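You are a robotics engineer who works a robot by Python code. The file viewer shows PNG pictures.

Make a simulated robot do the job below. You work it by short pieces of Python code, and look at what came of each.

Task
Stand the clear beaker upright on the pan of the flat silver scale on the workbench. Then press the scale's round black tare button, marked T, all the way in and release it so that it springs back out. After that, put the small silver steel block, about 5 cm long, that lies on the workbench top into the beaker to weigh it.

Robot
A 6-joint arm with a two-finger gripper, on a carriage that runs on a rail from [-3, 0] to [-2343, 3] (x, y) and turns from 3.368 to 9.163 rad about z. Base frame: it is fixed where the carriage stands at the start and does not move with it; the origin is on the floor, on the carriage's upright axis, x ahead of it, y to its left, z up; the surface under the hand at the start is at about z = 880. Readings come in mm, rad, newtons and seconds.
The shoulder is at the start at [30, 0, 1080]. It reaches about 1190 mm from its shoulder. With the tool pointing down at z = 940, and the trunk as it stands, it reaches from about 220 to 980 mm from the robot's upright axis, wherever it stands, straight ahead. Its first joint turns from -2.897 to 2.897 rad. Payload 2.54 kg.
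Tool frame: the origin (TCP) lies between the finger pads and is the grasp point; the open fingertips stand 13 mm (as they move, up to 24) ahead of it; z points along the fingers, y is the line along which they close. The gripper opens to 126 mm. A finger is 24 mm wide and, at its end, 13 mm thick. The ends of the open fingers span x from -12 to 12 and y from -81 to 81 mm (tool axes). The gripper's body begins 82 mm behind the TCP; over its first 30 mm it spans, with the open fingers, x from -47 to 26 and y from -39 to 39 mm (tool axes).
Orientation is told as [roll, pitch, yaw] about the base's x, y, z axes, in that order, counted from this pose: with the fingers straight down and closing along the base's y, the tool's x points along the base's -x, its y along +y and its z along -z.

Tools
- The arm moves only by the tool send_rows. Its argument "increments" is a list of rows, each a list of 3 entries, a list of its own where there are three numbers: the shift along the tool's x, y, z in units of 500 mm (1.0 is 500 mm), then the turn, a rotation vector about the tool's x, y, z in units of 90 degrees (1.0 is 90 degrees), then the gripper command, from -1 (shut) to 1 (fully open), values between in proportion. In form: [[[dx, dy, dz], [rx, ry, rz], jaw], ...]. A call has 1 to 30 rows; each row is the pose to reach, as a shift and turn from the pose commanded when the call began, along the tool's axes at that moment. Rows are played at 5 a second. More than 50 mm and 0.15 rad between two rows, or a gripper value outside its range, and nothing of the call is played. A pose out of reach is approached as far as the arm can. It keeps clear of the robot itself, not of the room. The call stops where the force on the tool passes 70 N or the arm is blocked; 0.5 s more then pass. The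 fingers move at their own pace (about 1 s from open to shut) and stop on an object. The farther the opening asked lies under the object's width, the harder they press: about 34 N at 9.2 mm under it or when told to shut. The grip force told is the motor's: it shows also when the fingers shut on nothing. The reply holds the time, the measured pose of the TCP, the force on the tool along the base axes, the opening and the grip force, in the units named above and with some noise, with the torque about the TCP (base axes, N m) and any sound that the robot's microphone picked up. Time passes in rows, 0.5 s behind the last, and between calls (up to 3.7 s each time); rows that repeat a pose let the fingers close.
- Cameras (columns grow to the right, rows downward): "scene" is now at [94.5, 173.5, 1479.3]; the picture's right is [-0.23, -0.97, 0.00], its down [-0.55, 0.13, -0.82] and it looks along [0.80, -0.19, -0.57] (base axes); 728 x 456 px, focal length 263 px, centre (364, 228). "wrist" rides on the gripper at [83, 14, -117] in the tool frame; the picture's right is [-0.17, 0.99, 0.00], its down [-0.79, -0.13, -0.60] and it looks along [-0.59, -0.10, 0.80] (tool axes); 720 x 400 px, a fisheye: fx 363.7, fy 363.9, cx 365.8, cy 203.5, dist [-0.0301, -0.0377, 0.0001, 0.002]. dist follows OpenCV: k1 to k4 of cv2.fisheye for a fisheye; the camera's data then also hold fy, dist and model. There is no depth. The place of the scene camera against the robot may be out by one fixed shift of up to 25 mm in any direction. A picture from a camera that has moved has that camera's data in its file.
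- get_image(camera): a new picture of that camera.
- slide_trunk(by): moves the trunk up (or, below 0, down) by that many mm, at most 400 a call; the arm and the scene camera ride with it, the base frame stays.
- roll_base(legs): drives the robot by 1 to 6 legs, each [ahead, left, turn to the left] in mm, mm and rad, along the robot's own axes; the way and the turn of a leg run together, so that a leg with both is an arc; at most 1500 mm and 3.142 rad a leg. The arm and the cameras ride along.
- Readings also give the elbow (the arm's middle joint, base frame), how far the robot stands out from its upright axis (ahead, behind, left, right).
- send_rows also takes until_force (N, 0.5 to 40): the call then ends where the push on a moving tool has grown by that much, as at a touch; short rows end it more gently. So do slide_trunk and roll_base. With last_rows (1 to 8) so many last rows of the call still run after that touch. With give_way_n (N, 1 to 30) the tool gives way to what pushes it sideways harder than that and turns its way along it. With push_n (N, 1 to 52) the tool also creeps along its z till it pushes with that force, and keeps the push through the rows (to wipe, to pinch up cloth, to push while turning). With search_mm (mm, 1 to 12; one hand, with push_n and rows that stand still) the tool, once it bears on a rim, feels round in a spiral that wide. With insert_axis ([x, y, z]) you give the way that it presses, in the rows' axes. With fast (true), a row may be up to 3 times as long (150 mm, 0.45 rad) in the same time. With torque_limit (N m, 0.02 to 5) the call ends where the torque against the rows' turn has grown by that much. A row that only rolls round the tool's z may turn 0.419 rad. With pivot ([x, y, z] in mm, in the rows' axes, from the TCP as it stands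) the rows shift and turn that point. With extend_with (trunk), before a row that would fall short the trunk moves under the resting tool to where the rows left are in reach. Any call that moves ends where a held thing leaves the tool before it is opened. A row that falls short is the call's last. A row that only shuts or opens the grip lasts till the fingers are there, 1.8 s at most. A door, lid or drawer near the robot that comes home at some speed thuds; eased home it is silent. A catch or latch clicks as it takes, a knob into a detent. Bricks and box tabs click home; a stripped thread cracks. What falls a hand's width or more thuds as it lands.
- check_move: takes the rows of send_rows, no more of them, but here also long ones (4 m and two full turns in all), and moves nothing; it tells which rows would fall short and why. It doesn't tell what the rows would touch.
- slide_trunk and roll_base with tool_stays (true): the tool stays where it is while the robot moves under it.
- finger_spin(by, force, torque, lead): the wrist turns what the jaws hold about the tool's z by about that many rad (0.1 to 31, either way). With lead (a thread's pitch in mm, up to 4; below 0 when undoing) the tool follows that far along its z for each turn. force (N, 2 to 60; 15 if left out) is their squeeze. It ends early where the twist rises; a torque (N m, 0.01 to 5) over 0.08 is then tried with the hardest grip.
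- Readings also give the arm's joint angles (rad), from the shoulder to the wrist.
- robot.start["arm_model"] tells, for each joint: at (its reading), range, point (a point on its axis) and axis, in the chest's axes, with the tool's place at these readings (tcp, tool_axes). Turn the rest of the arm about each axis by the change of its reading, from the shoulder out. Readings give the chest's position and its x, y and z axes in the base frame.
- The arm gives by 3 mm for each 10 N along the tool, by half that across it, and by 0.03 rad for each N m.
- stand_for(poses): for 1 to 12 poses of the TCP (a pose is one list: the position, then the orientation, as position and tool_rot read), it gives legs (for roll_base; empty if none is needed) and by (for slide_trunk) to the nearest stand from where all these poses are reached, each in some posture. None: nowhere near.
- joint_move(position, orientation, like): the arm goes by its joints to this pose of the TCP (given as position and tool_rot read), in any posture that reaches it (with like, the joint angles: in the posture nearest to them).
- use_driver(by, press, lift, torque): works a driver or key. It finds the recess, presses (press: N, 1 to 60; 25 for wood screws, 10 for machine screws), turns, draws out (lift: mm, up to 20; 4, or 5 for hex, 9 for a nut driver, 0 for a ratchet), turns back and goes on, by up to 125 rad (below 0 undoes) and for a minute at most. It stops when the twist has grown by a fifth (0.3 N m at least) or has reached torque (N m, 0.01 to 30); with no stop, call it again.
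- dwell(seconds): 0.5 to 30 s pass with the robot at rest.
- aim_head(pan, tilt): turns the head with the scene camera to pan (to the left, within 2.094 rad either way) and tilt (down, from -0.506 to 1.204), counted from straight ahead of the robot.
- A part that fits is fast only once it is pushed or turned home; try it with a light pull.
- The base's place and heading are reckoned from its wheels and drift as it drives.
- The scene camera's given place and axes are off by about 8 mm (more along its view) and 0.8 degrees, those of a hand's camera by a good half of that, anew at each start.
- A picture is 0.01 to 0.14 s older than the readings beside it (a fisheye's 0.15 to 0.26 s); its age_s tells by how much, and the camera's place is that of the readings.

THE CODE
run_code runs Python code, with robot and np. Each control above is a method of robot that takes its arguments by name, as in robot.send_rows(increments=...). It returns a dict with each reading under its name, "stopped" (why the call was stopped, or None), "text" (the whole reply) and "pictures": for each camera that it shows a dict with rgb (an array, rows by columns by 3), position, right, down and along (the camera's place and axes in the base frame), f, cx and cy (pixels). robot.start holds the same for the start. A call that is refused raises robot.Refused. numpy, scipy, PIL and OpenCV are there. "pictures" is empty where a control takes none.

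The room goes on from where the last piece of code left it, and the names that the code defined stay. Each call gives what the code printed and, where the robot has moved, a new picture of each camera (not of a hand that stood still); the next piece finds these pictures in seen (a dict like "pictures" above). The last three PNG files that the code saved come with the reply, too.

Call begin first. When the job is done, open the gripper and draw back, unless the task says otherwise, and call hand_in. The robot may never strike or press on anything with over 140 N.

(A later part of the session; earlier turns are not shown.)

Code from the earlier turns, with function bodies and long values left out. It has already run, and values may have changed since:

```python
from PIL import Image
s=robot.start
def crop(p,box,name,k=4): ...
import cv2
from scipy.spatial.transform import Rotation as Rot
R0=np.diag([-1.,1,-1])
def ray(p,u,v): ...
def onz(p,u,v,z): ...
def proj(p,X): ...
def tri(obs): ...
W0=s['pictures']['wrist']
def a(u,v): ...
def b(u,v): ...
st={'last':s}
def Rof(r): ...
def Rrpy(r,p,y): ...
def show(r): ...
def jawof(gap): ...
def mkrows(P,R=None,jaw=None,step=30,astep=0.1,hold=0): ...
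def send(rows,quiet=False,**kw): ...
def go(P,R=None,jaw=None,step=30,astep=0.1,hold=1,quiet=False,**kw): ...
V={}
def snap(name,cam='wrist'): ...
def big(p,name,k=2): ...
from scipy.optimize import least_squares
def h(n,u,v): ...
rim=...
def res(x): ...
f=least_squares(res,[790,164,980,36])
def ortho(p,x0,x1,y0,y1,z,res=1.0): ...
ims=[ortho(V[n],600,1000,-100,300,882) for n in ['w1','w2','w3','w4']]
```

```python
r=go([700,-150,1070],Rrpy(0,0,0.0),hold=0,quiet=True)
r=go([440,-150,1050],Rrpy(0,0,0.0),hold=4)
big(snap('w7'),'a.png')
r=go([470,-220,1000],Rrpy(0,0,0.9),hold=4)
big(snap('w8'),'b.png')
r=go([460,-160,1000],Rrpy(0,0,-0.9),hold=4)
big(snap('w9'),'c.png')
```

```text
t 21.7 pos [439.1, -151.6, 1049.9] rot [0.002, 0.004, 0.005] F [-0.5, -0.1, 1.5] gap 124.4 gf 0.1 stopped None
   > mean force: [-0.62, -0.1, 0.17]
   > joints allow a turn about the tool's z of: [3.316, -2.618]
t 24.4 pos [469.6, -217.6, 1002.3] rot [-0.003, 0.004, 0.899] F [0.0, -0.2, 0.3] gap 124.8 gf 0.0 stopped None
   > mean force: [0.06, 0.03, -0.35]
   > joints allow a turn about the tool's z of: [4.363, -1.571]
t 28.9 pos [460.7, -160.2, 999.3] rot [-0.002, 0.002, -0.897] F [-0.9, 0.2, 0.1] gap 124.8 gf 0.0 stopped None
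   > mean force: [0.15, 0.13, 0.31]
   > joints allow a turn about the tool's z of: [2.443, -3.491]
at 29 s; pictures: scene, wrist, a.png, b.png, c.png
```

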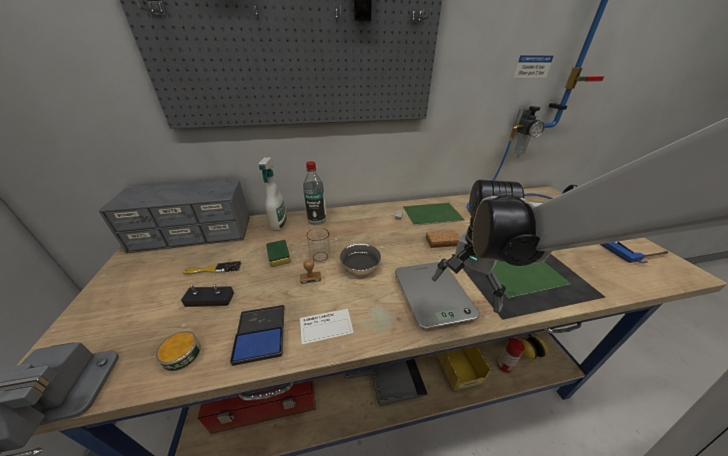

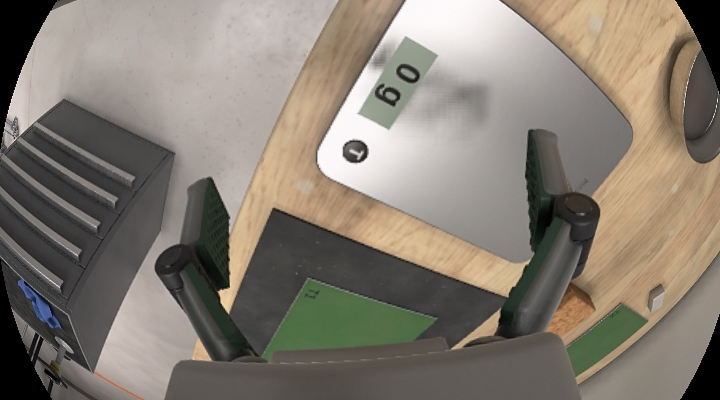

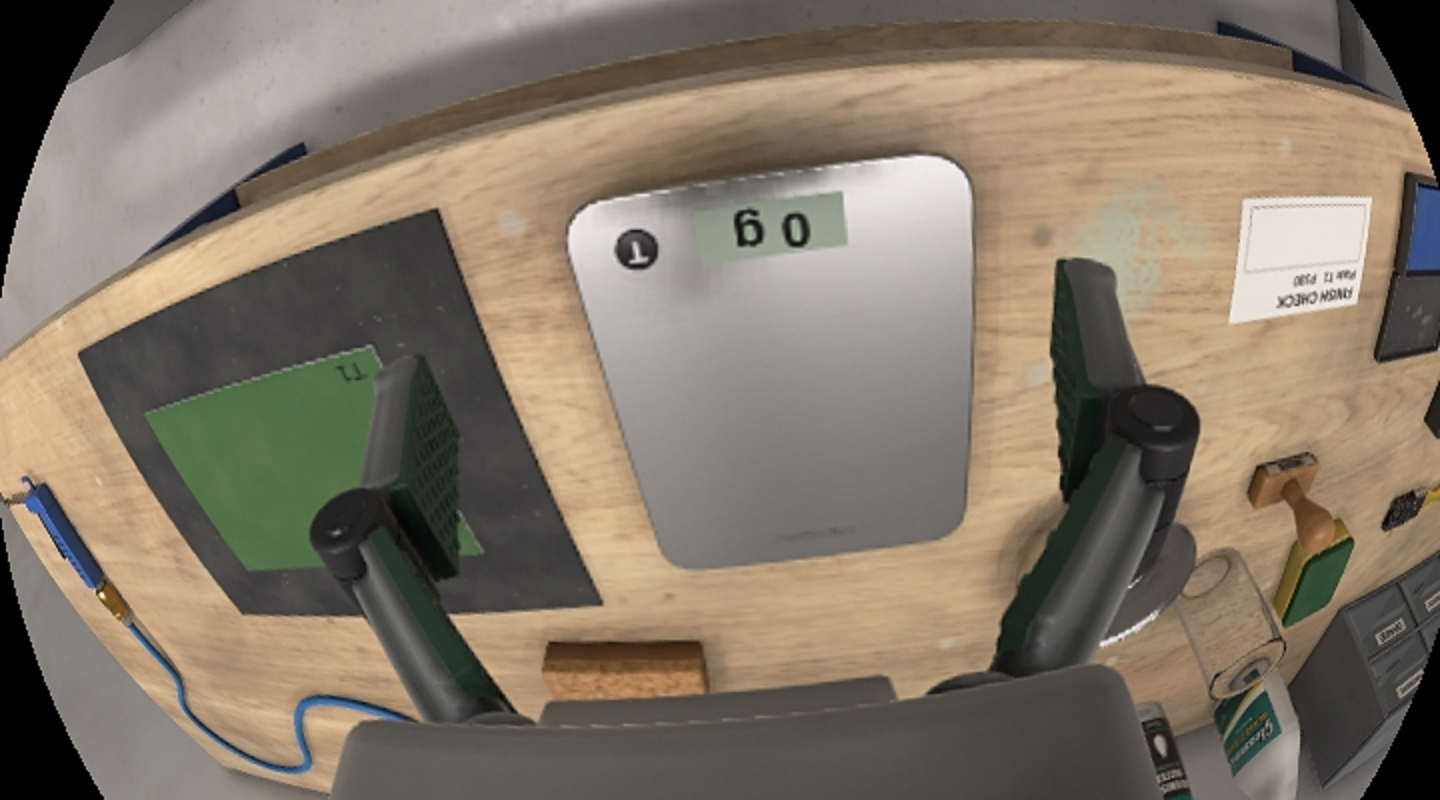

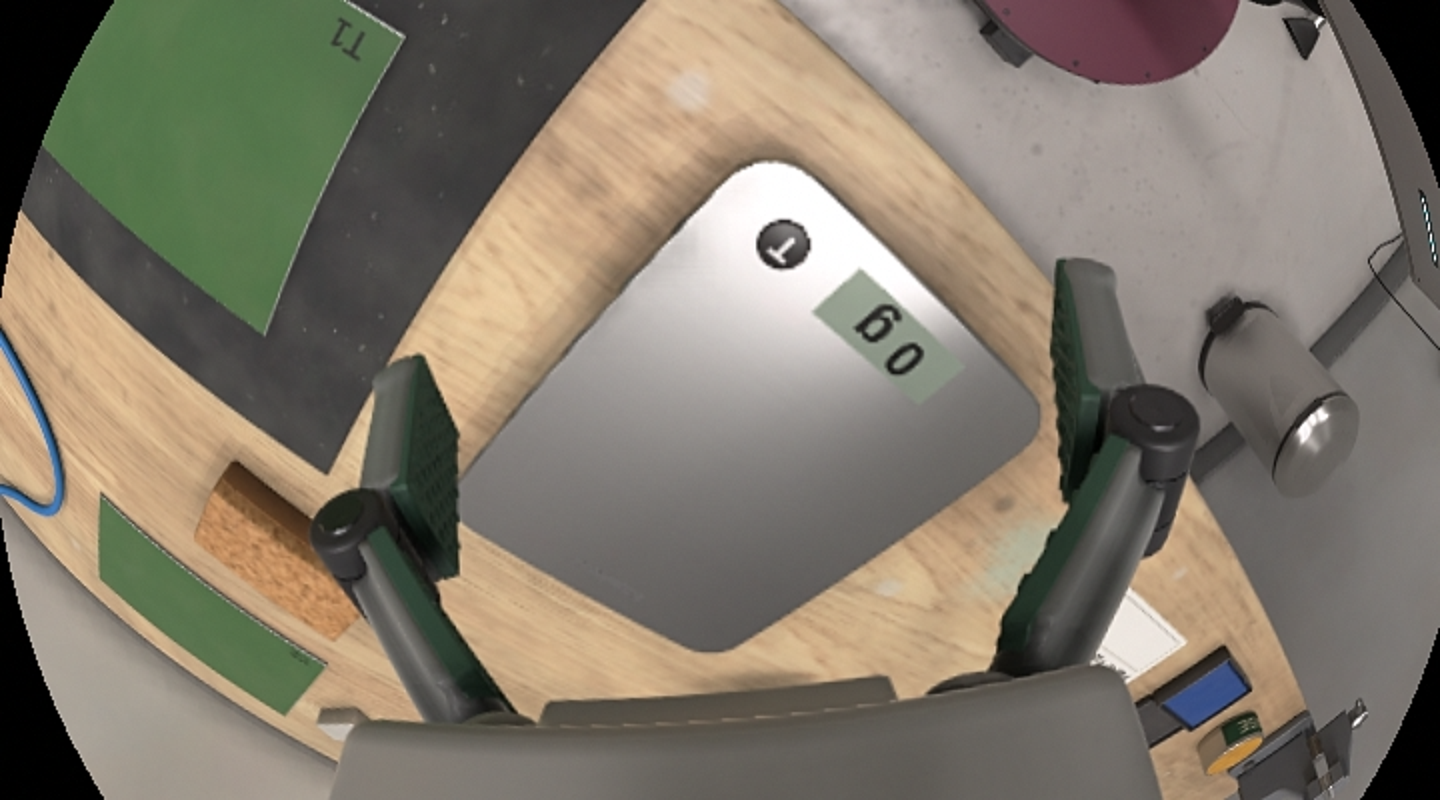

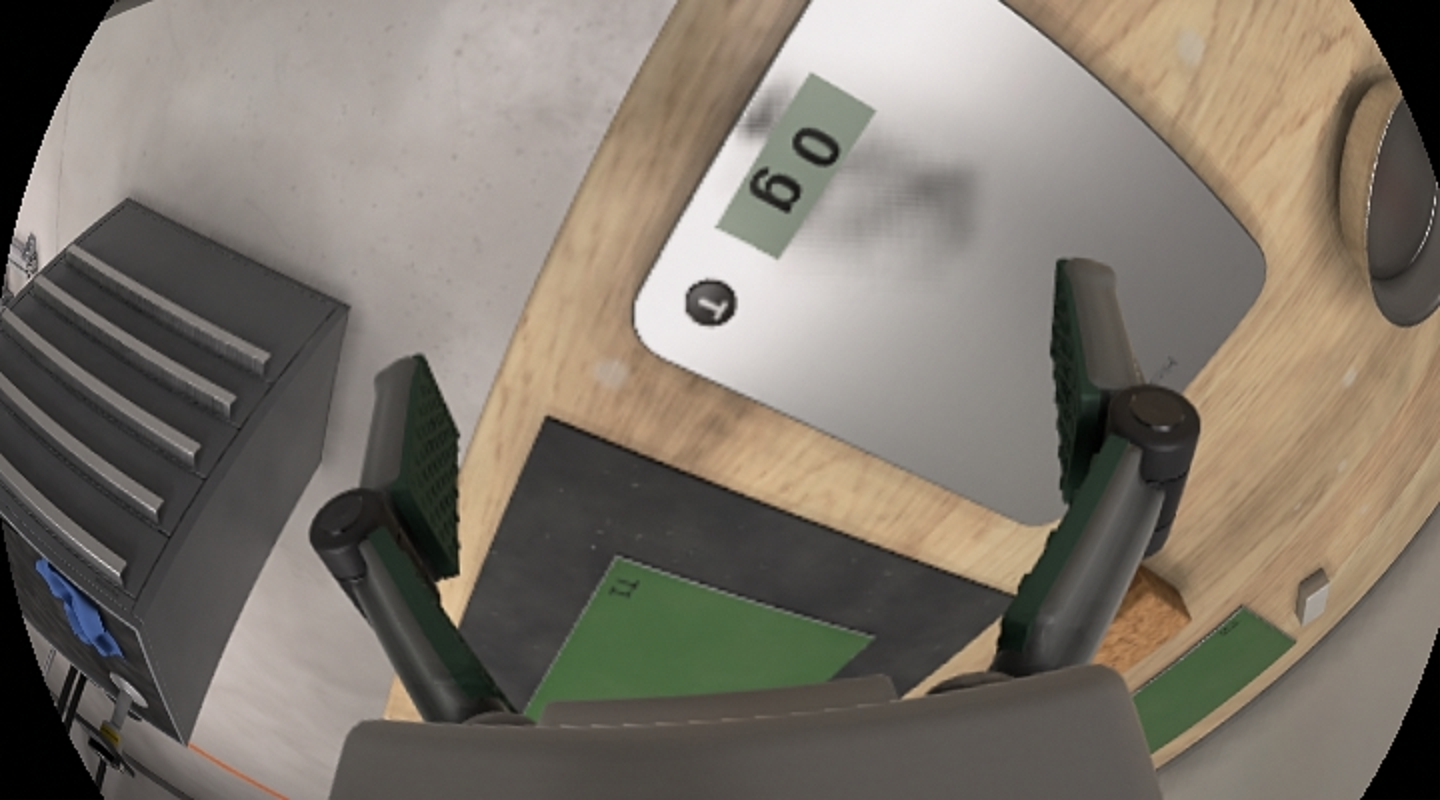

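```python
V['w0']=W0
def bb(u,v): return ('w0',(400+u/3-.5+.25)*2,(30+v/3-.5+.25)*2)
pts=dict(
 button=[('w7',636,248),('w8',783,244),('w9',710,302),bb(274,136)],
 matc=[('w2',147,216),('w1',566,379),('w3',103,341),bb(125,546),('w6',183,149),('w7',603,604),('w8',328,474)],
 matn=[('w7',438,209),('w9',547,416),bb(76,81)],
 t1a=[('w1',362,87),('w7',375,346),('w8',404,36),('w9',617,557)],
 t1b=[('w1',447,316),('w7',483,553),('w8',265,335),('w9',875,636),('w6',85,185),('w2',87,178)],
 t2a=[('w1',720,580),('w5',622,221),('w6',597,335),('w2',296,426),('w3',271,545),('w4',92,64),('w8',327,663),('w9',1243,606)],
 t2b=[('w1',742,680),('w5',685,499),('w6',831,538),('w3',357,663),('w4',57,256),('w8',287,715),('w9',1296,640)],
 t2c=[('w1',464,592),('w5',221,313),('w2',145,446),('w3',129,543),('w8',102,494)],
 s1=[('w2',699,319),('w3',662,476),('w4',505,264),('w5',1287,111)],
 s2=[('w5',811,65),('w6',649,95),('w1',819,521),('w2',350,351),('w4',183,29)],
 s3=[('w5',925,77),('w6',764,31),('w1',879,523),('w4',221,70)],
 s4=[('w7',512,222),('w8',688,91),('w9',610,373)],
 d1=[('w7',843,191),('w8',965,364),('w9',812,72)],
 d2=[('w7',848,244),('w8',920,404),('w9',877,111)],
 d3=[('w8',813,313),('w9',778,260),('w7',703,265)],
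 d4=[('w8',861,268),('w9',715,227)],
 bbot=[('w2',793,153),('w3',758,313),('w4',733,186),('w1',1206,389),('w7',1208,576)],
 ball=[('w3',826,133),('w4',998,96),('w1',1309,309),('w7',1316,527)],
 k1=[('w5',741,325),('w6',758,371)],k2=[('w5',798,342),('w6',826,356)],k3=[('w5',762,428),('w6',845,454)],k4=[('w5',708,414),('w6',785,464)],
)
def cal(p,c):
    M=np.stack([p['right'],p['down'],p['along']],1)
    q=dict(p);M2=M@Rot.from_rotvec(c[3:6]).as_matrix()
    q['position']=p['position']+M@c[:3];q['right'],q['down'],q['along']=M2.T
    return q
names=list(pts);X0=np.array([tri([h(*o) for o in pts[n]])[0] for n in names])
vs=sorted(V)
def resid(x):
    c=x[:6];X=x[6:6+3*len(names)].reshape(-1,3);e=x[6+3*len(names):].reshape(-1,6);out=[]
    Q={n:cal(V[n],c+e[i]) for i,n in enumerate(vs)}
    for i,n in enumerate(names):
        for vn,u,v in pts[n]:
            out+=list((proj(Q[vn],X[i])[0]-[u/2-.25,v/2-.25])/0.6)
    out+=list(c[:3]/4)+list(c[3:]/0.008)+list((e/np.array([.7,.7,.7,.002,.002,.002])).ravel())
    return np.array(out)
f=least_squares(resid,np.r_[np.zeros(6),X0.ravel(),np.zeros(6*len(vs))],x_scale='jac',loss='soft_l1')
C=f.x[:6];print('cal',C[:3],C[3:]*1000,'rms',np.sqrt(np.mean(f.fun**2)))
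cov=np.linalg.inv(f.jac.T@f.jac);print(np.sqrt(np.diag(cov))[:6]*[1,1,1,1e3,1e3,1e3])
XX=dict(zip(names,f.x[6:6+3*len(names)].reshape(-1,3)))
for n,x0 in zip(names,X0): print(n,x0,XX[n])
E=f.x[6+3*len(names):].reshape(-1,6)
Q={n:cal(V[n],C+E[i]) for i,n in enumerate(vs)}
def hq(n,u,v): return (Q[n],u/2-.25,v/2-.25)
def res(x):
    return [np.hypot(*(onz(*hq(n,u,v),x[2])[:2]-x[:2]))-x[3] for n,pp in rim.items() for u,v in pp]
f2=least_squares(res,[790,164,980,36]);print(f2.x,np.array(f2.fun))
ims=[ortho(Q[n],420,720,-290,10,XX['d1'][2],0.6) for n in ['w7','w8']]
Image.fromarray(np.hstack(ims)).save('a.png')
```

```text
cal [-0.9  2.7  1.7] [ 3.7 -1.1  0.1] rms 0.6006360860183912
[0.7 3.  3.8 2.4 1.9 1.8]
button [ 469.9 -194.   894.1] [ 470.8 -195.3  896.5]
matc [ 707.7 -276.9  878.9] [ 708.6 -278.4  879.7]
matn [ 438.8 -281.6  878.5] [ 439.9 -282.7  879.5]
t1a [ 498.2 -342.9  880.8] [ 498.2 -342.4  883.9]
t1b [ 647.9 -336.5  882.7] [ 648.6 -337.7  883.7]
t2a [ 904.3 -215.8  881.5] [ 906.4 -217.6  880.3]
t2b [1052.8 -220.9  882.7] [1055.4 -223.1  880.9]
t2c [ 898.  -435.9  880.1] [ 899.5 -437.5  880. ]
s1 [877.2  98.1 878.5] [879.   97.1 879.1]
s2 [ 855.2 -134.2  879.8] [ 857. -136.  879.]
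s3 [864.4 -92.1 881.8] [866.7 -93.7 879.3]
s4 [ 454.5 -250.9  874.6] [ 455.4 -251.   878. ]
d1 [ 458.4 -108.   892.4] [ 459.5 -110.2  895.9]
d2 [ 481.9 -108.1  894. ] [ 482.6 -110.3  897.1]
d3 [ 482.  -168.5  894.5] [ 482.5 -169.8  897.9]
d4 [ 458.3 -168.5  893.8] [ 459.1 -169.8  897.1]
bbot [784.7 164.8 881.2] [787.6 163.8 878.6]
ball [684.7 200.7 938.9] [687.6 200.6 937.3]
k1 [ 956.3 -177.8  888.5] [ 954.1 -178.2  894.2]
k2 [ 970.4 -155.7  885.6] [ 968.  -156.6  891.2]
k3 [1006.8 -176.8  894.4] [1003.6 -177.3  899.6]
k4 [ 996.  -199.2  892.3] [ 992.8 -199.   897.7]
[789.9 163.9 971.1  34.6] [ 0.1 -0.6 -0.1  0.5 -1.   0.4  0.7  0.1  0.   1.8 -0.2  1.   0.1 -0.
 -0.2  0.2  1.1 -0.2 -0.5 -0.  -0.5 -0.1 -0.7  0.8 -1.3 -1.3]
at 29 s; pictures: a.png
```

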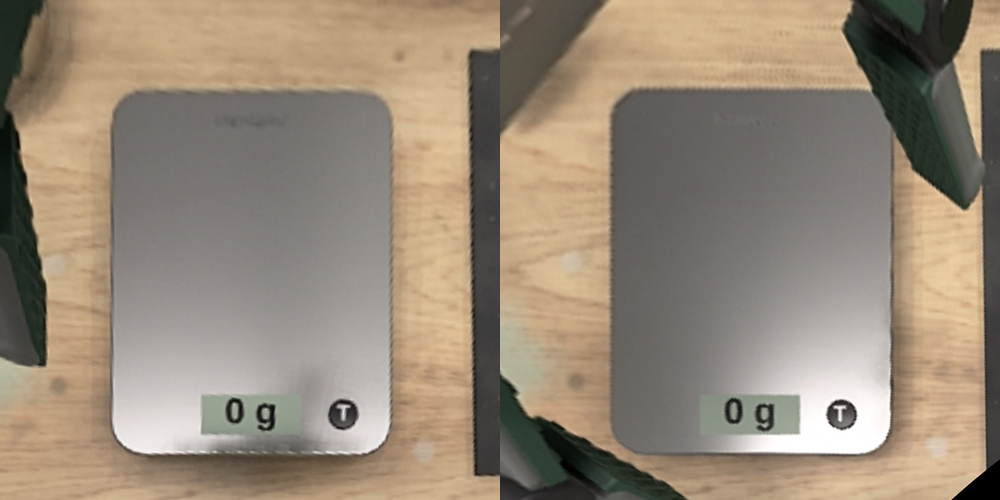

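```python
Rb=Rrpy(0,0,0.8)
r=go([600,-20,1080],Rrpy(0,0,0),hold=0,quiet=True)
r=go([789,164,1060],Rb,hold=2,quiet=True)
r=go([789,164,1010],Rb,jaw=jawof(108),hold=4,step=15)
def snapc(n):
    p=snap(n);Q[n]=cal(p,C);return Q[n]
def draw(p,name,curves=(),k=2,box=None):
    im=cv2.resize(p['rgb'],None,fx=k,fy=k,interpolation=cv2.INTER_CUBIC)
    for cu in curves:
        for u,v in proj(p,cu): cv2.circle(im,(int(round((u+.5)*k-.5)),int(round((v+.5)*k-.5))),1,(255,0,0),-1)
    if box: im=im[box[1]*k:box[3]*k,box[0]*k:box[2]*k]
    Image.fromarray(im).save(name)
def circ(c,r,n=36):
    t=np.linspace(0,2*np.pi,n,endpoint=False);return np.array(c)+np.stack([r*np.cos(t),r*np.sin(t),0*t],1)
draw(snapc('w10'),'a.png',[circ([789.5,164,971],34.6),circ([789.5,164,880],33)])
```

```text
t 35.3 pos [790.3, 164.8, 1010.3] rot [0.0, -0.003, 0.799] F [-0.8, -0.3, 0.2] gap 106.3 gf 0.0 stopped None
   > mean force: [0.3, -0.11, -0.3]
   > joints allow a turn about the tool's z of: [3.491, -2.269]
at 35 s; pictures: scene, wrist, a.png
```

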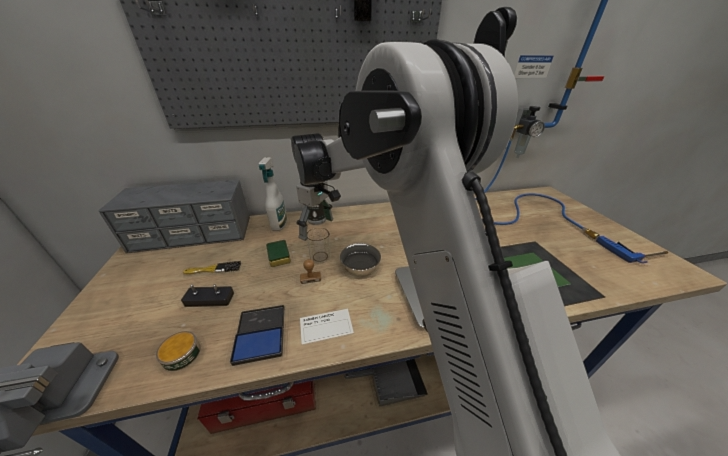

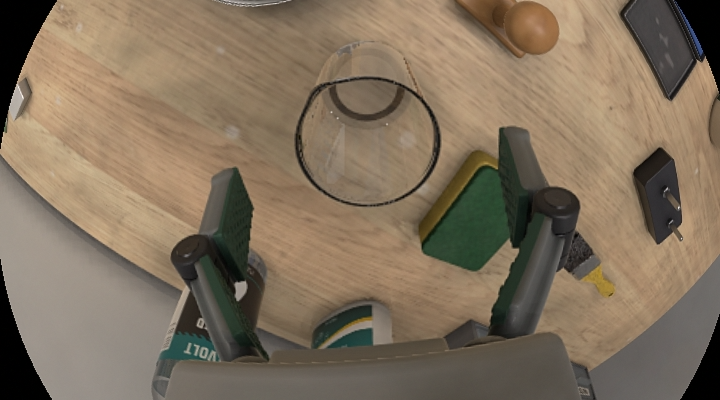

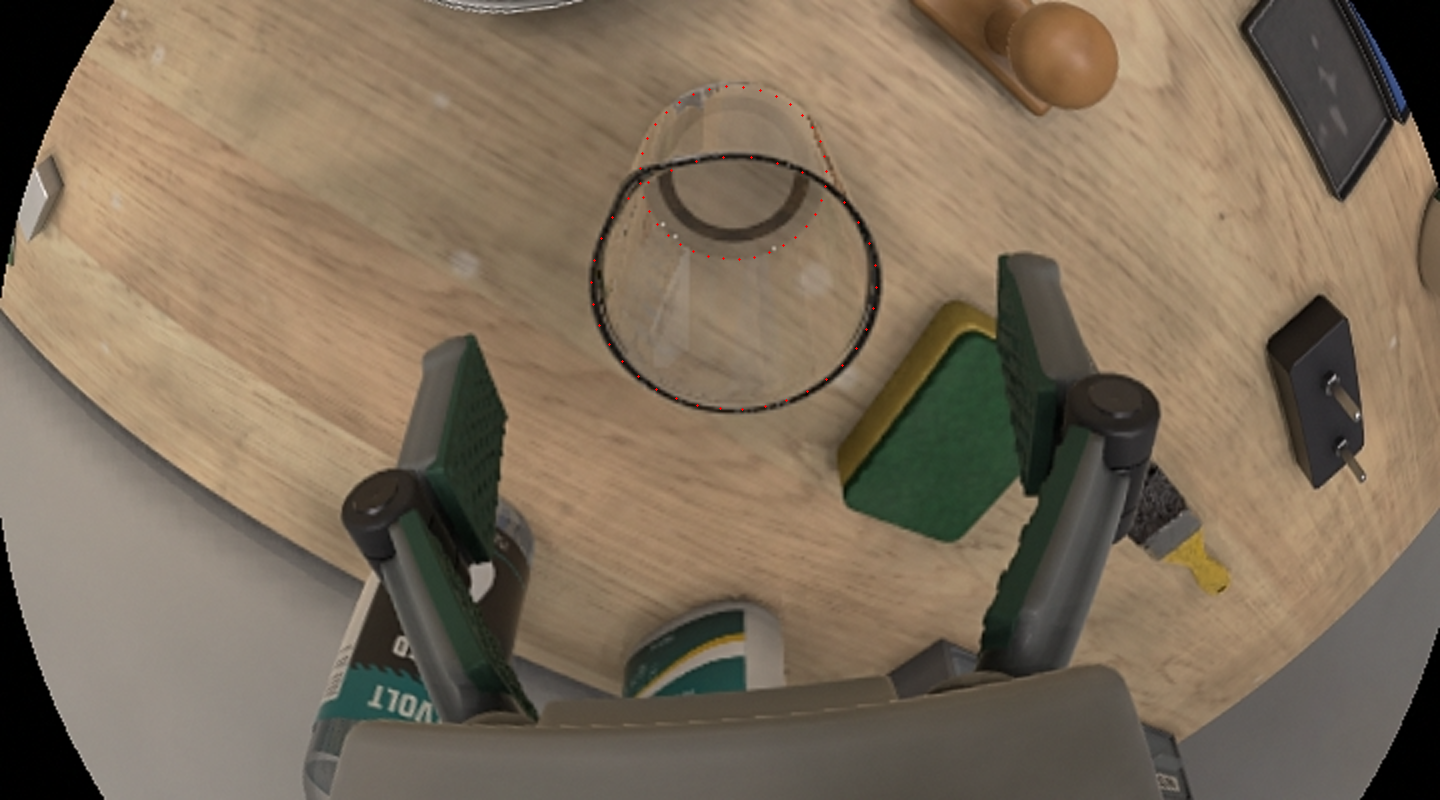

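```python
r=go([789.5,164,950],Rb,hold=2,step=10,until_force=5)
draw(snapc('w11'),'a.png',[circ([789.5,164,971],34.6),circ([789.5,164,880],33)])
```

```text
t 38.2 pos [787.4, 162.2, 949.0] rot [0.0, -0.003, 0.799] F [-0.4, -0.1, 0.0] gap 106.3 gf 0.2 stopped None
   > mean force: [0.1, 0.67, -0.25]
   > joints allow a turn about the tool's z of: [3.491, -2.269]
at 38 s; pictures: scene, wrist, a.png
```

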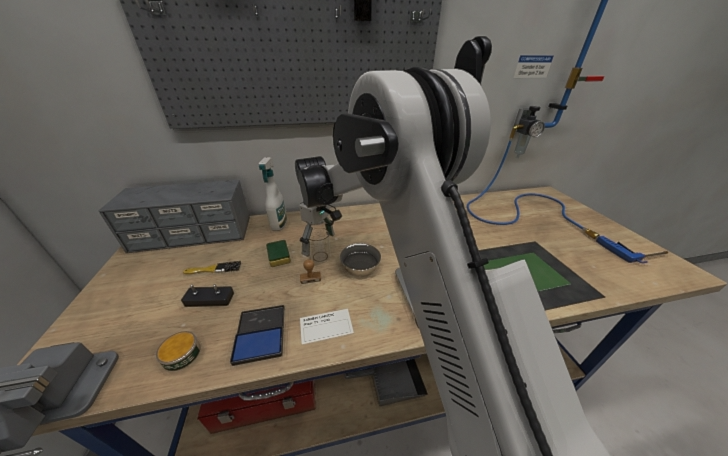

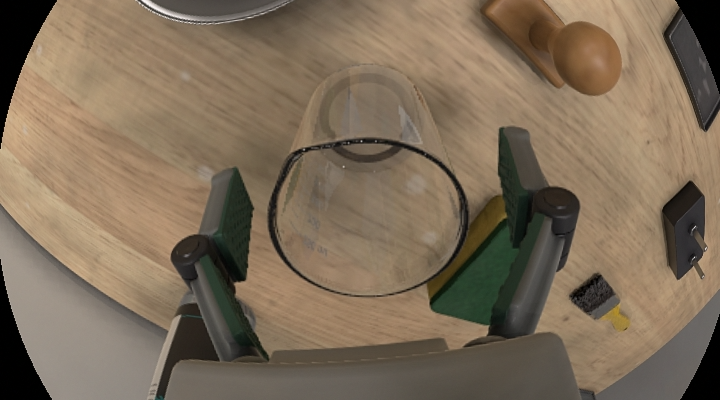

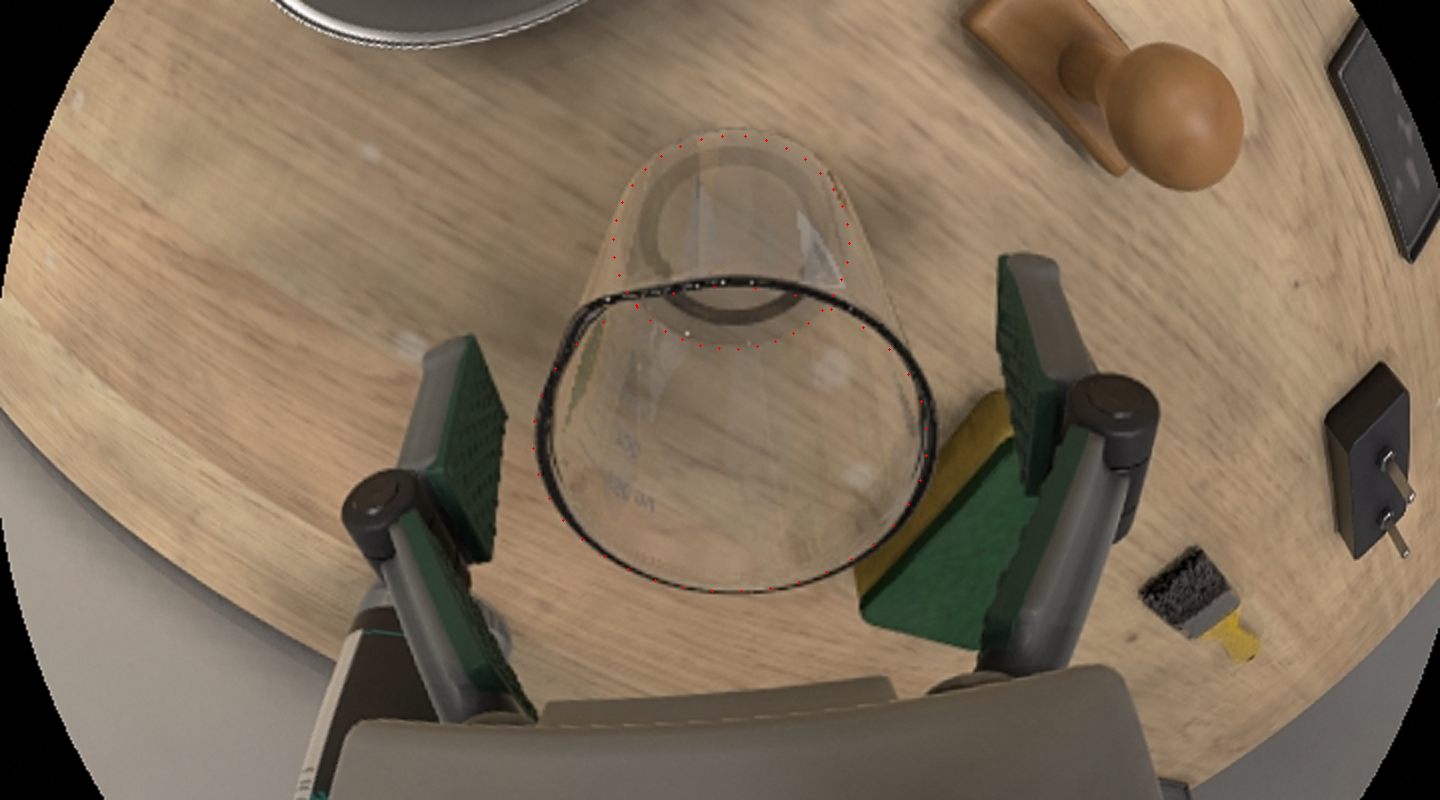

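```python
r=robot.get_image(camera='wrist');print(r.keys())
ps=[]
for i in range(6):
    r=robot.get_image(camera='wrist');p=r['pictures']['wrist'];ps.append(p['position'])
print(np.array(ps))
# camera in the tool frame
def toolcam(p,r):
    R=Rof(r);q=dict(p);q['position']=R.T@(p['position']-np.array(r['position']))
    for k in ['right','down','along']: q[k]=R.T@p[k]
    return q
T0=toolcam(W0,s);print(T0['position'],T0['right']*100,T0['down']*100,T0['along']*100)
TC=cal(T0,C);print(TC['position'])
def ony(p,u,v,y):
    o,d=ray(p,u/2-.25,v/2-.25);return o+d*(y-o[1])/d[1]
for cam in (T0,TC):
    print('L',[ony(cam,u,v,-53.2) for u,v in [(471,336),(507,417),(491,562)]])
    print('R',[ony(cam,u,v,53.2) for u,v in [(999,257),(997,330),(1027,493)]])
    pp=[(735,281),(931,430),(738,592),(543,440),(600,545),(880,538),(880,333)]
    for z in (-20,-22,-24):
        X=np.array([onz(cam,u/2-.25,v/2-.25,z) for u,v in pp])
        ff=least_squares(lambda x:np.hypot(X[:,0]-x[0],X[:,1]-x[1])-x[2],[0,0,35]);print(z,ff.x,ff.fun)
```

```text
dict_keys(['stopped', 'text', 'taken', 'pictures'])
[[ 718.9  114.1 1065.7]
 [ 718.9  114.1 1065.7]
 [ 718.9  114.1 1065.7]
 [ 718.9  114.1 1065.7]
 [ 718.9  114.1 1065.7]
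 [ 718.9  114.1 1065.7]]
[  82.7   15.2 -115.9] [-16.5  98.6   0.1] [-79.2 -13.2 -59.6] [-58.8  -9.9  80.3]
[  79.7   13.8 -116.1]
L [array([ 16.6, -53.2,  12.9]), array([ -6.8, -53.2,  14.3]), array([-19.1, -53.2, -19.9])]
R [array([25.6, 53.2, -4.1]), array([10.3, 53.2, -3.9]), array([ -9.6,  53.2, -27.4])]
-20 [ 0.3  2.1 34.7] [ 0.7 -0.3  1.  -0.5 -0.3 -0.5 -0. ]
-22 [ 2.   2.4 34. ] [ 0.6 -0.3  0.9 -0.5 -0.3 -0.5 -0. ]
-24 [ 3.7  2.7 33.2] [ 0.6 -0.3  0.9 -0.5 -0.3 -0.5 -0. ]
L [array([ 15.6, -53.2,  10. ]), array([ -7.2, -53.2,  11.4]), array([-19.4, -53.2, -22. ])]
R [array([20.7, 53.2,  0.4]), array([ 4.8, 53.2,  0.7]), array([-16. ,  53.2, -23.7])]
-20 [-2.3  0.6 34.6] [ 0.6 -0.3  0.9 -0.4 -0.3 -0.5 -0. ]
-22 [-0.6  0.9 33.9] [ 0.6 -0.2  0.9 -0.4 -0.3 -0.5 -0. ]
-24 [ 1.1  1.2 33.2] [ 0.6 -0.2  0.9 -0.4 -0.3 -0.5 -0. ]
at 38 s; pictures: none, as the robot has not moved
```

```python
Z=[0,0,0]
def jaws(gaps,**kw): return send([[Z,Z,jawof(g)] for g in gaps],**kw)
r=jaws([95,85,78,74,74]);print(r['ft_torque'])
r=jaws([70,67,64,62,62,62]);print(r['ft_torque'])
```

```text
t 39.9 pos [787.4, 162.2, 948.9] rot [0.001, -0.004, 0.808] F [0.3, 1.3, -1.0] gap 72.6 gf 0.9 stopped None
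   > mean force: [-0.18, 0.02, 0.08]
   > joints allow a turn about the tool's z of: [3.491, -2.269]
[0.0, 0.0, 0.02]
t 41.2 pos [787.4, 162.2, 949.0] rot [-0.001, -0.004, 0.806] F [-0.8, 0.4, 0.4] gap 67.0 gf 19.5 stopped None
   > mean force: [-0.21, -0.1, 0.31]
   > joints allow a turn about the tool's z of: [3.491, -2.269]
[0.0, -0.01, 0.03]
at 41 s; pictures: scene, wrist
```

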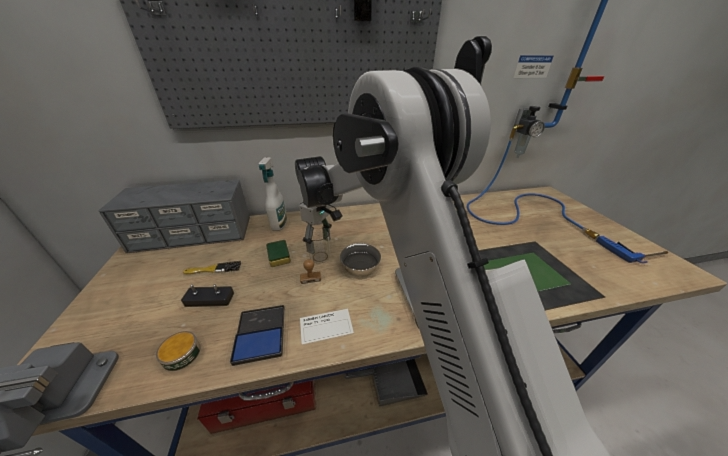

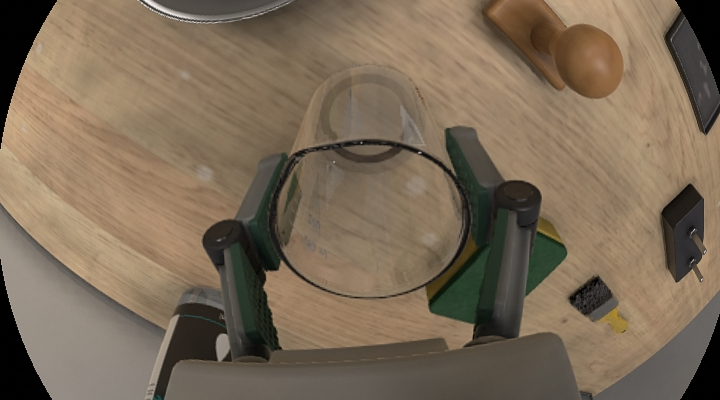

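```python
big(snapc('g0'),'a.png')
r=go([787.4,162.2,975],Rb,step=8,hold=2)
r=go([787.4,162.2,1060],Rb,step=15,hold=4)
big(snapc('g1'),'b.png')
```

```text
t 42.5 pos [789.1, 163.1, 976.9] rot [-0.001, -0.003, 0.797] F [-0.4, 0.2, -1.0] gap 67.0 gf 19.5 stopped None
   > mean force: [0.1, -0.43, -0.67]
   > joints allow a turn about the tool's z of: [3.491, -2.269]
t 44.6 pos [787.4, 162.8, 1059.8] rot [0.003, 0.009, 0.797] F [0.1, 0.7, -1.7] gap 67.0 gf 19.3 stopped None
   > mean force: [0.19, 0.0, -0.9]
   > joints allow a turn about the tool's z of: [3.491, -2.269]
at 45 s; pictures: scene, wrist, a.png, b.png
```

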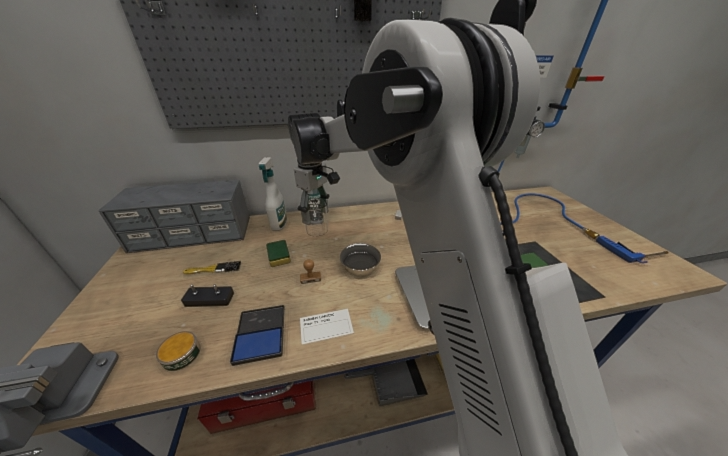

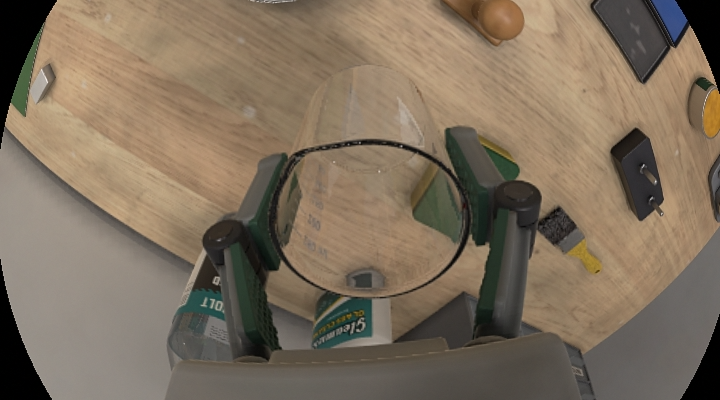

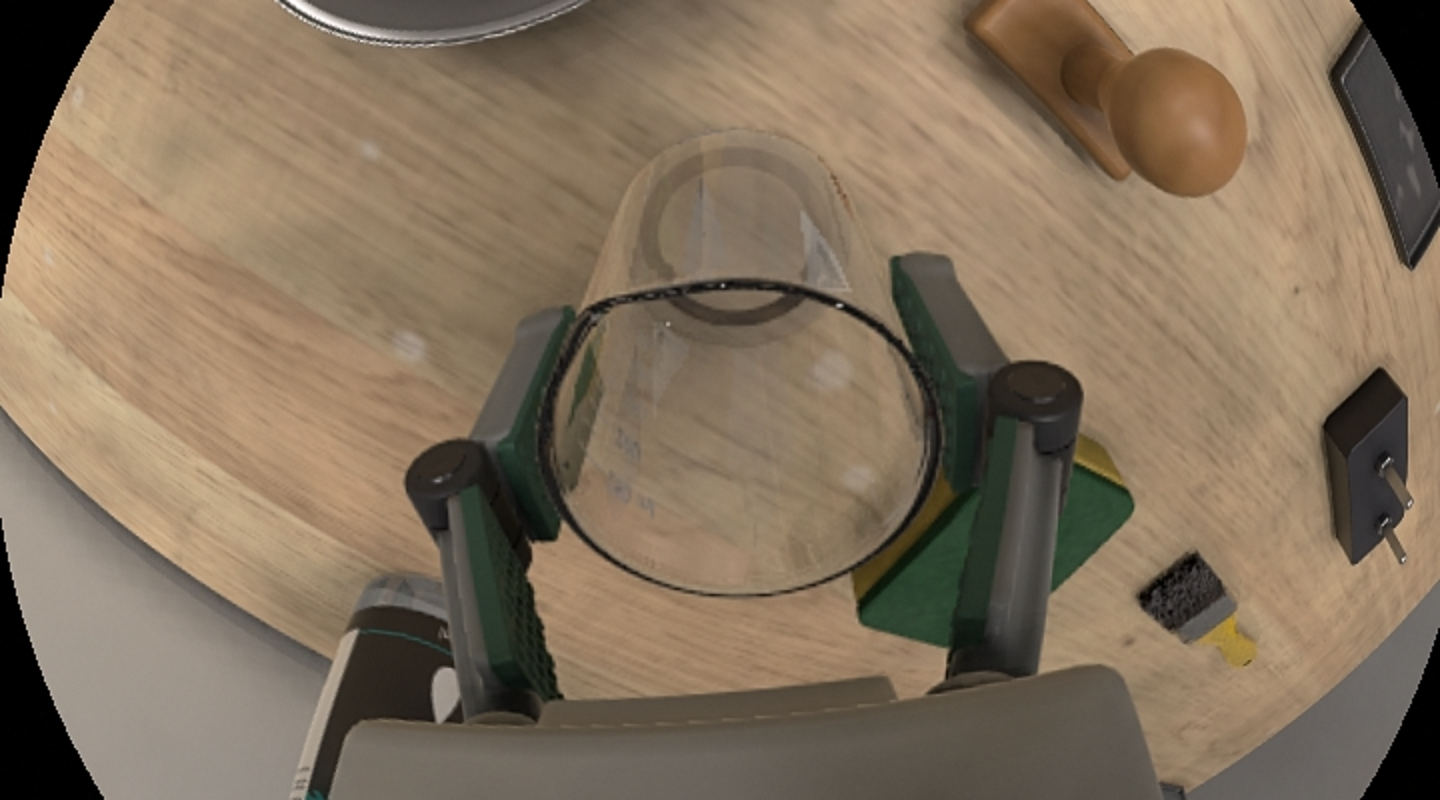

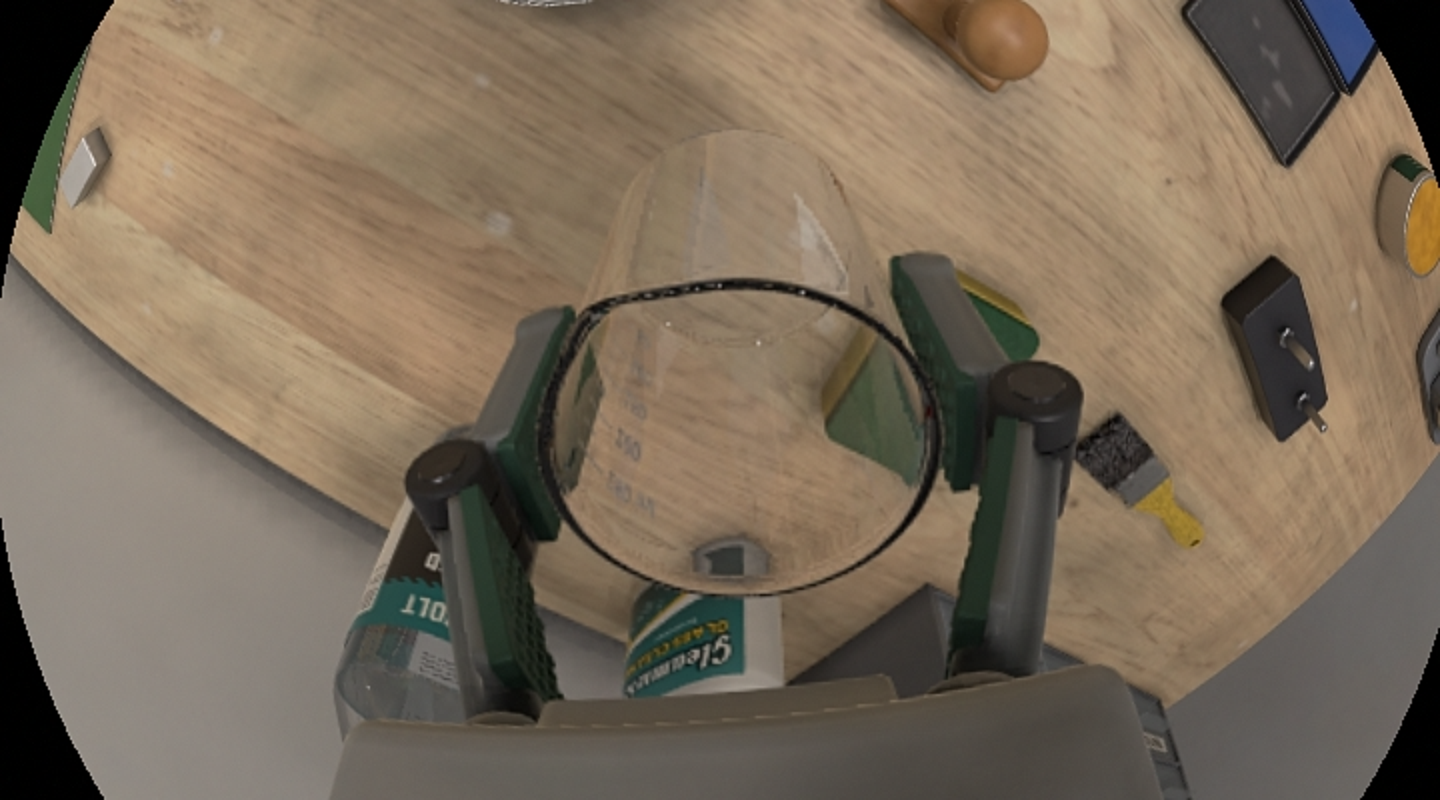

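```python
r=go([578,-141,1060],Rb,step=25,hold=2)
r=go([578,-141,982],Rb,step=12,hold=4)
big(snapc('g2'),'a.png')
```

```text
t 48.3 pos [578.1, -142.5, 1057.7] rot [-0.001, 0.0, 0.8] F [-0.3, -0.6, -0.7] gap 67.0 gf 19.8 stopped None
   > mean force: [-0.17, -0.24, -0.73]
   > joints allow a turn about the tool's z of: [4.014, -1.92]
t 50.6 pos [579.5, -139.4, 982.0] rot [-0.001, 0.0, 0.8] F [0.3, 0.0, -0.7] gap 67.0 gf 19.5 stopped None
   > mean force: [0.05, 0.0, -1.56]
   > joints allow a turn about the tool's z of: [4.014, -1.92]
at 51 s; pictures: scene, wrist, a.png
```

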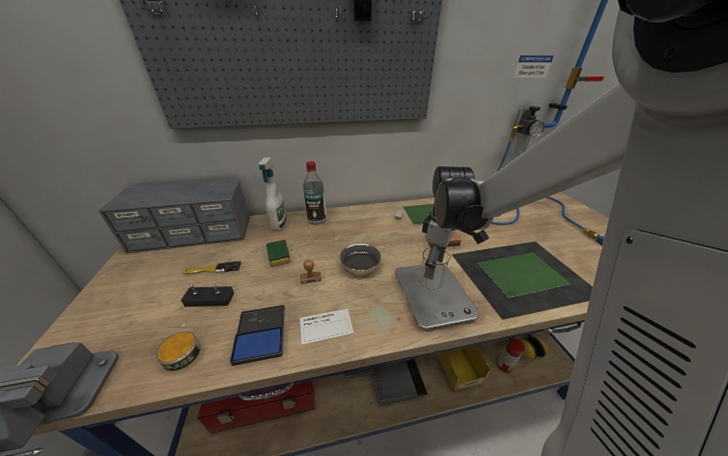

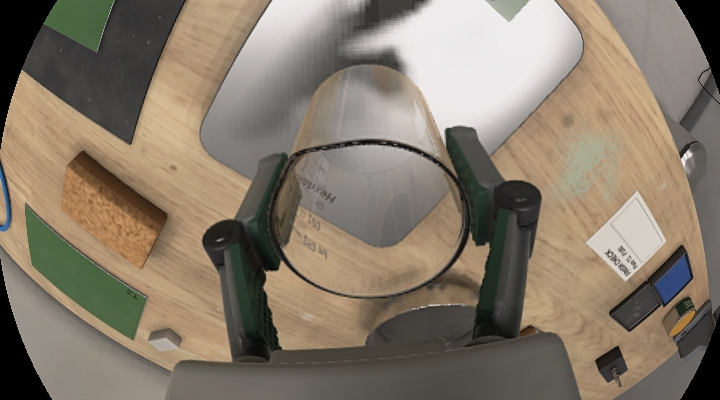

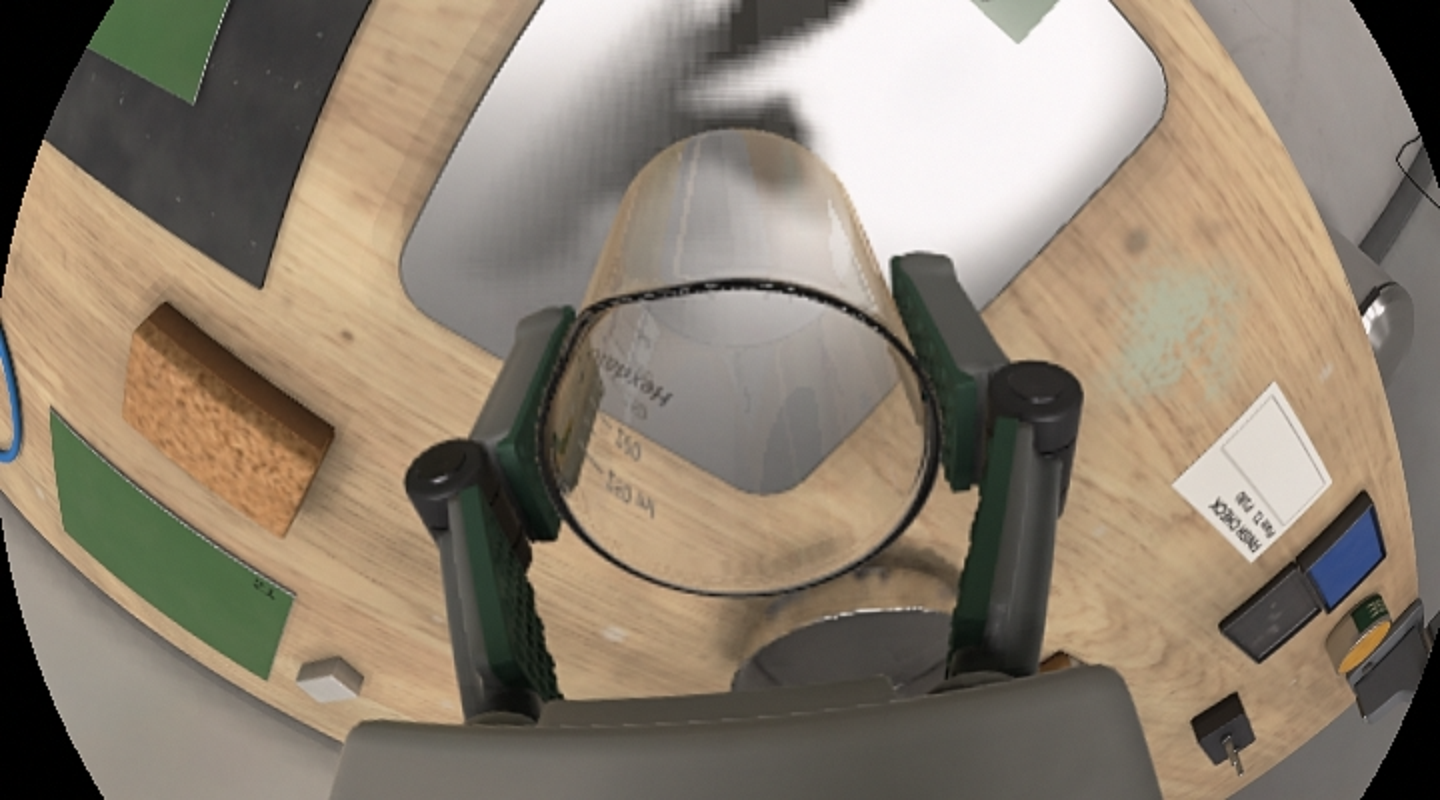

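```python
def down(dist,step,f,**kw):
    n=int(round(dist/step));Rc=Rof(st['last'])
    return send([[list(Rc.T@np.array([0,0,-step*i])/500),Z,st['jaw']] for i in range(1,n+1)],until_force=f,**kw)
r=down(22,1.0,2.5)
r=robot.dwell(seconds=1);st['last']=r;show(r)
crop(snap('s','scene'),(380,230,500,340),'a.png',6)
```

```text
t 54.6 pos [579.0, -141.3, 968.2] rot [-0.001, 0.0, 0.8] F [-0.4, 0.0, 0.0] gap 67.0 gf 19.4 stopped stopped in row 17: the force on the tool changed by as much as was asked; the commanded pose now lies on the row's line, as far along as the tool got
   > joints allow a turn about the tool's z of: [4.014, -1.92]
   > stopped in row 17: the force on the tool changed by as much as was asked; the commanded pose now lies on the row's line, as far along as the tool got
t 55.6 pos [579.0, -141.3, 968.2] rot [-0.001, 0.0, 0.8] F [0.3, 0.0, 0.2] gap 67.0 gf 20.0 stopped None
   > mean force: [0.25, -0.13, 0.16]
at 56 s; pictures: scene, wrist, a.png
```

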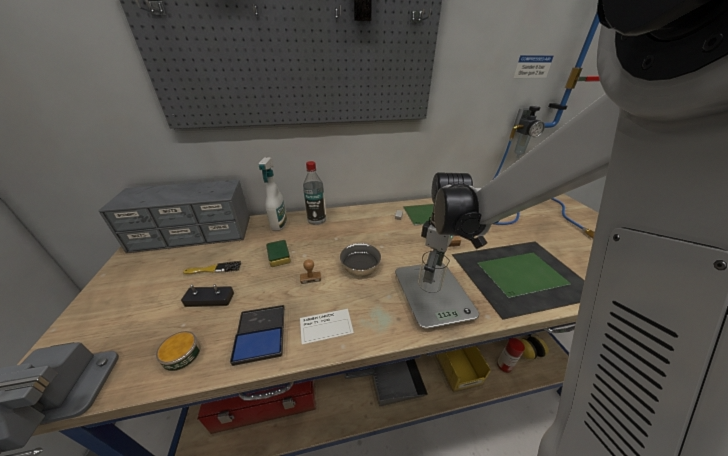

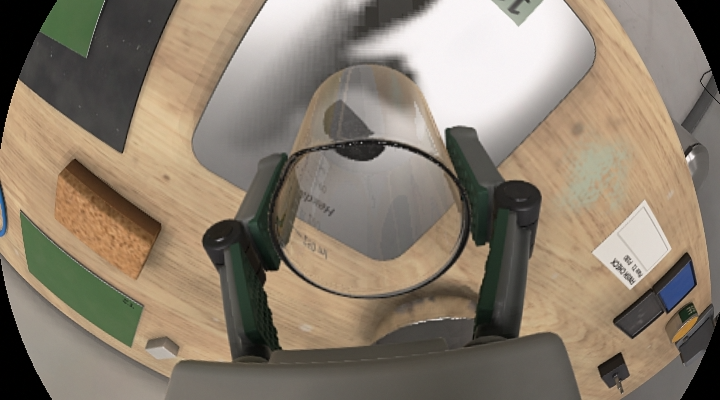

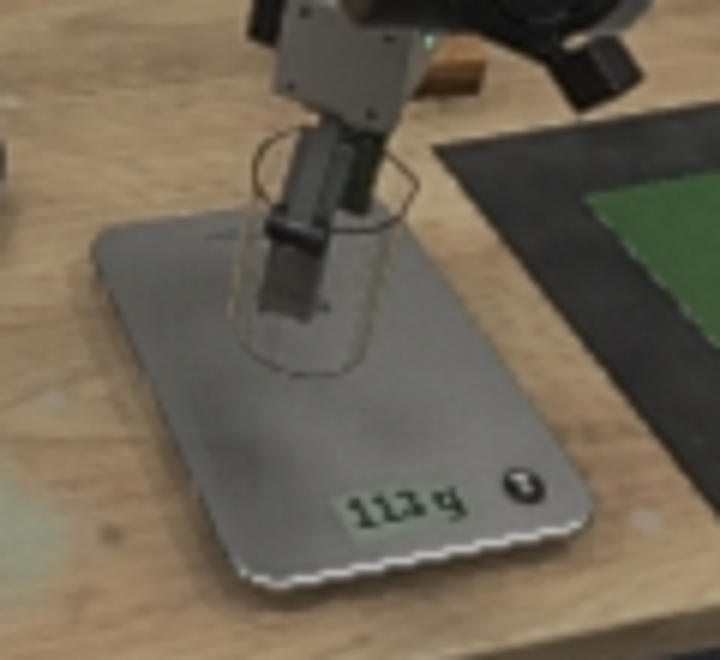

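```python
r=jaws([66,70,74,80,90,100,104,104])
p0=np.array(r['position'])
r=go([p0[0],p0[1],1060],Rb,step=12,hold=4)
draw(snapc('b1'),'a.png',[circ([580.5,-140,990],34.6),circ([580.5,-140,898],33)])
crop(snap('s','scene'),(380,210,500,340),'b.png',6)
```

```text
t 58.2 pos [579.0, -141.3, 968.2] rot [-0.001, 0.0, 0.8] F [-0.6, -0.4, 0.4] gap 103.2 gf 0.0 stopped None
   > mean force: [0.14, 0.1, 0.05]
   > joints allow a turn about the tool's z of: [4.014, -1.92]
t 60.7 pos [578.5, -140.3, 1059.6] rot [-0.001, 0.0, 0.8] F [-0.1, -0.5, -0.9] gap 103.2 gf 0.1 stopped None
   > mean force: [0.18, 0.09, 0.08]
   > joints allow a turn about the tool's z of: [4.014, -1.92]
at 61 s; pictures: scene, wrist, a.png, b.png
```

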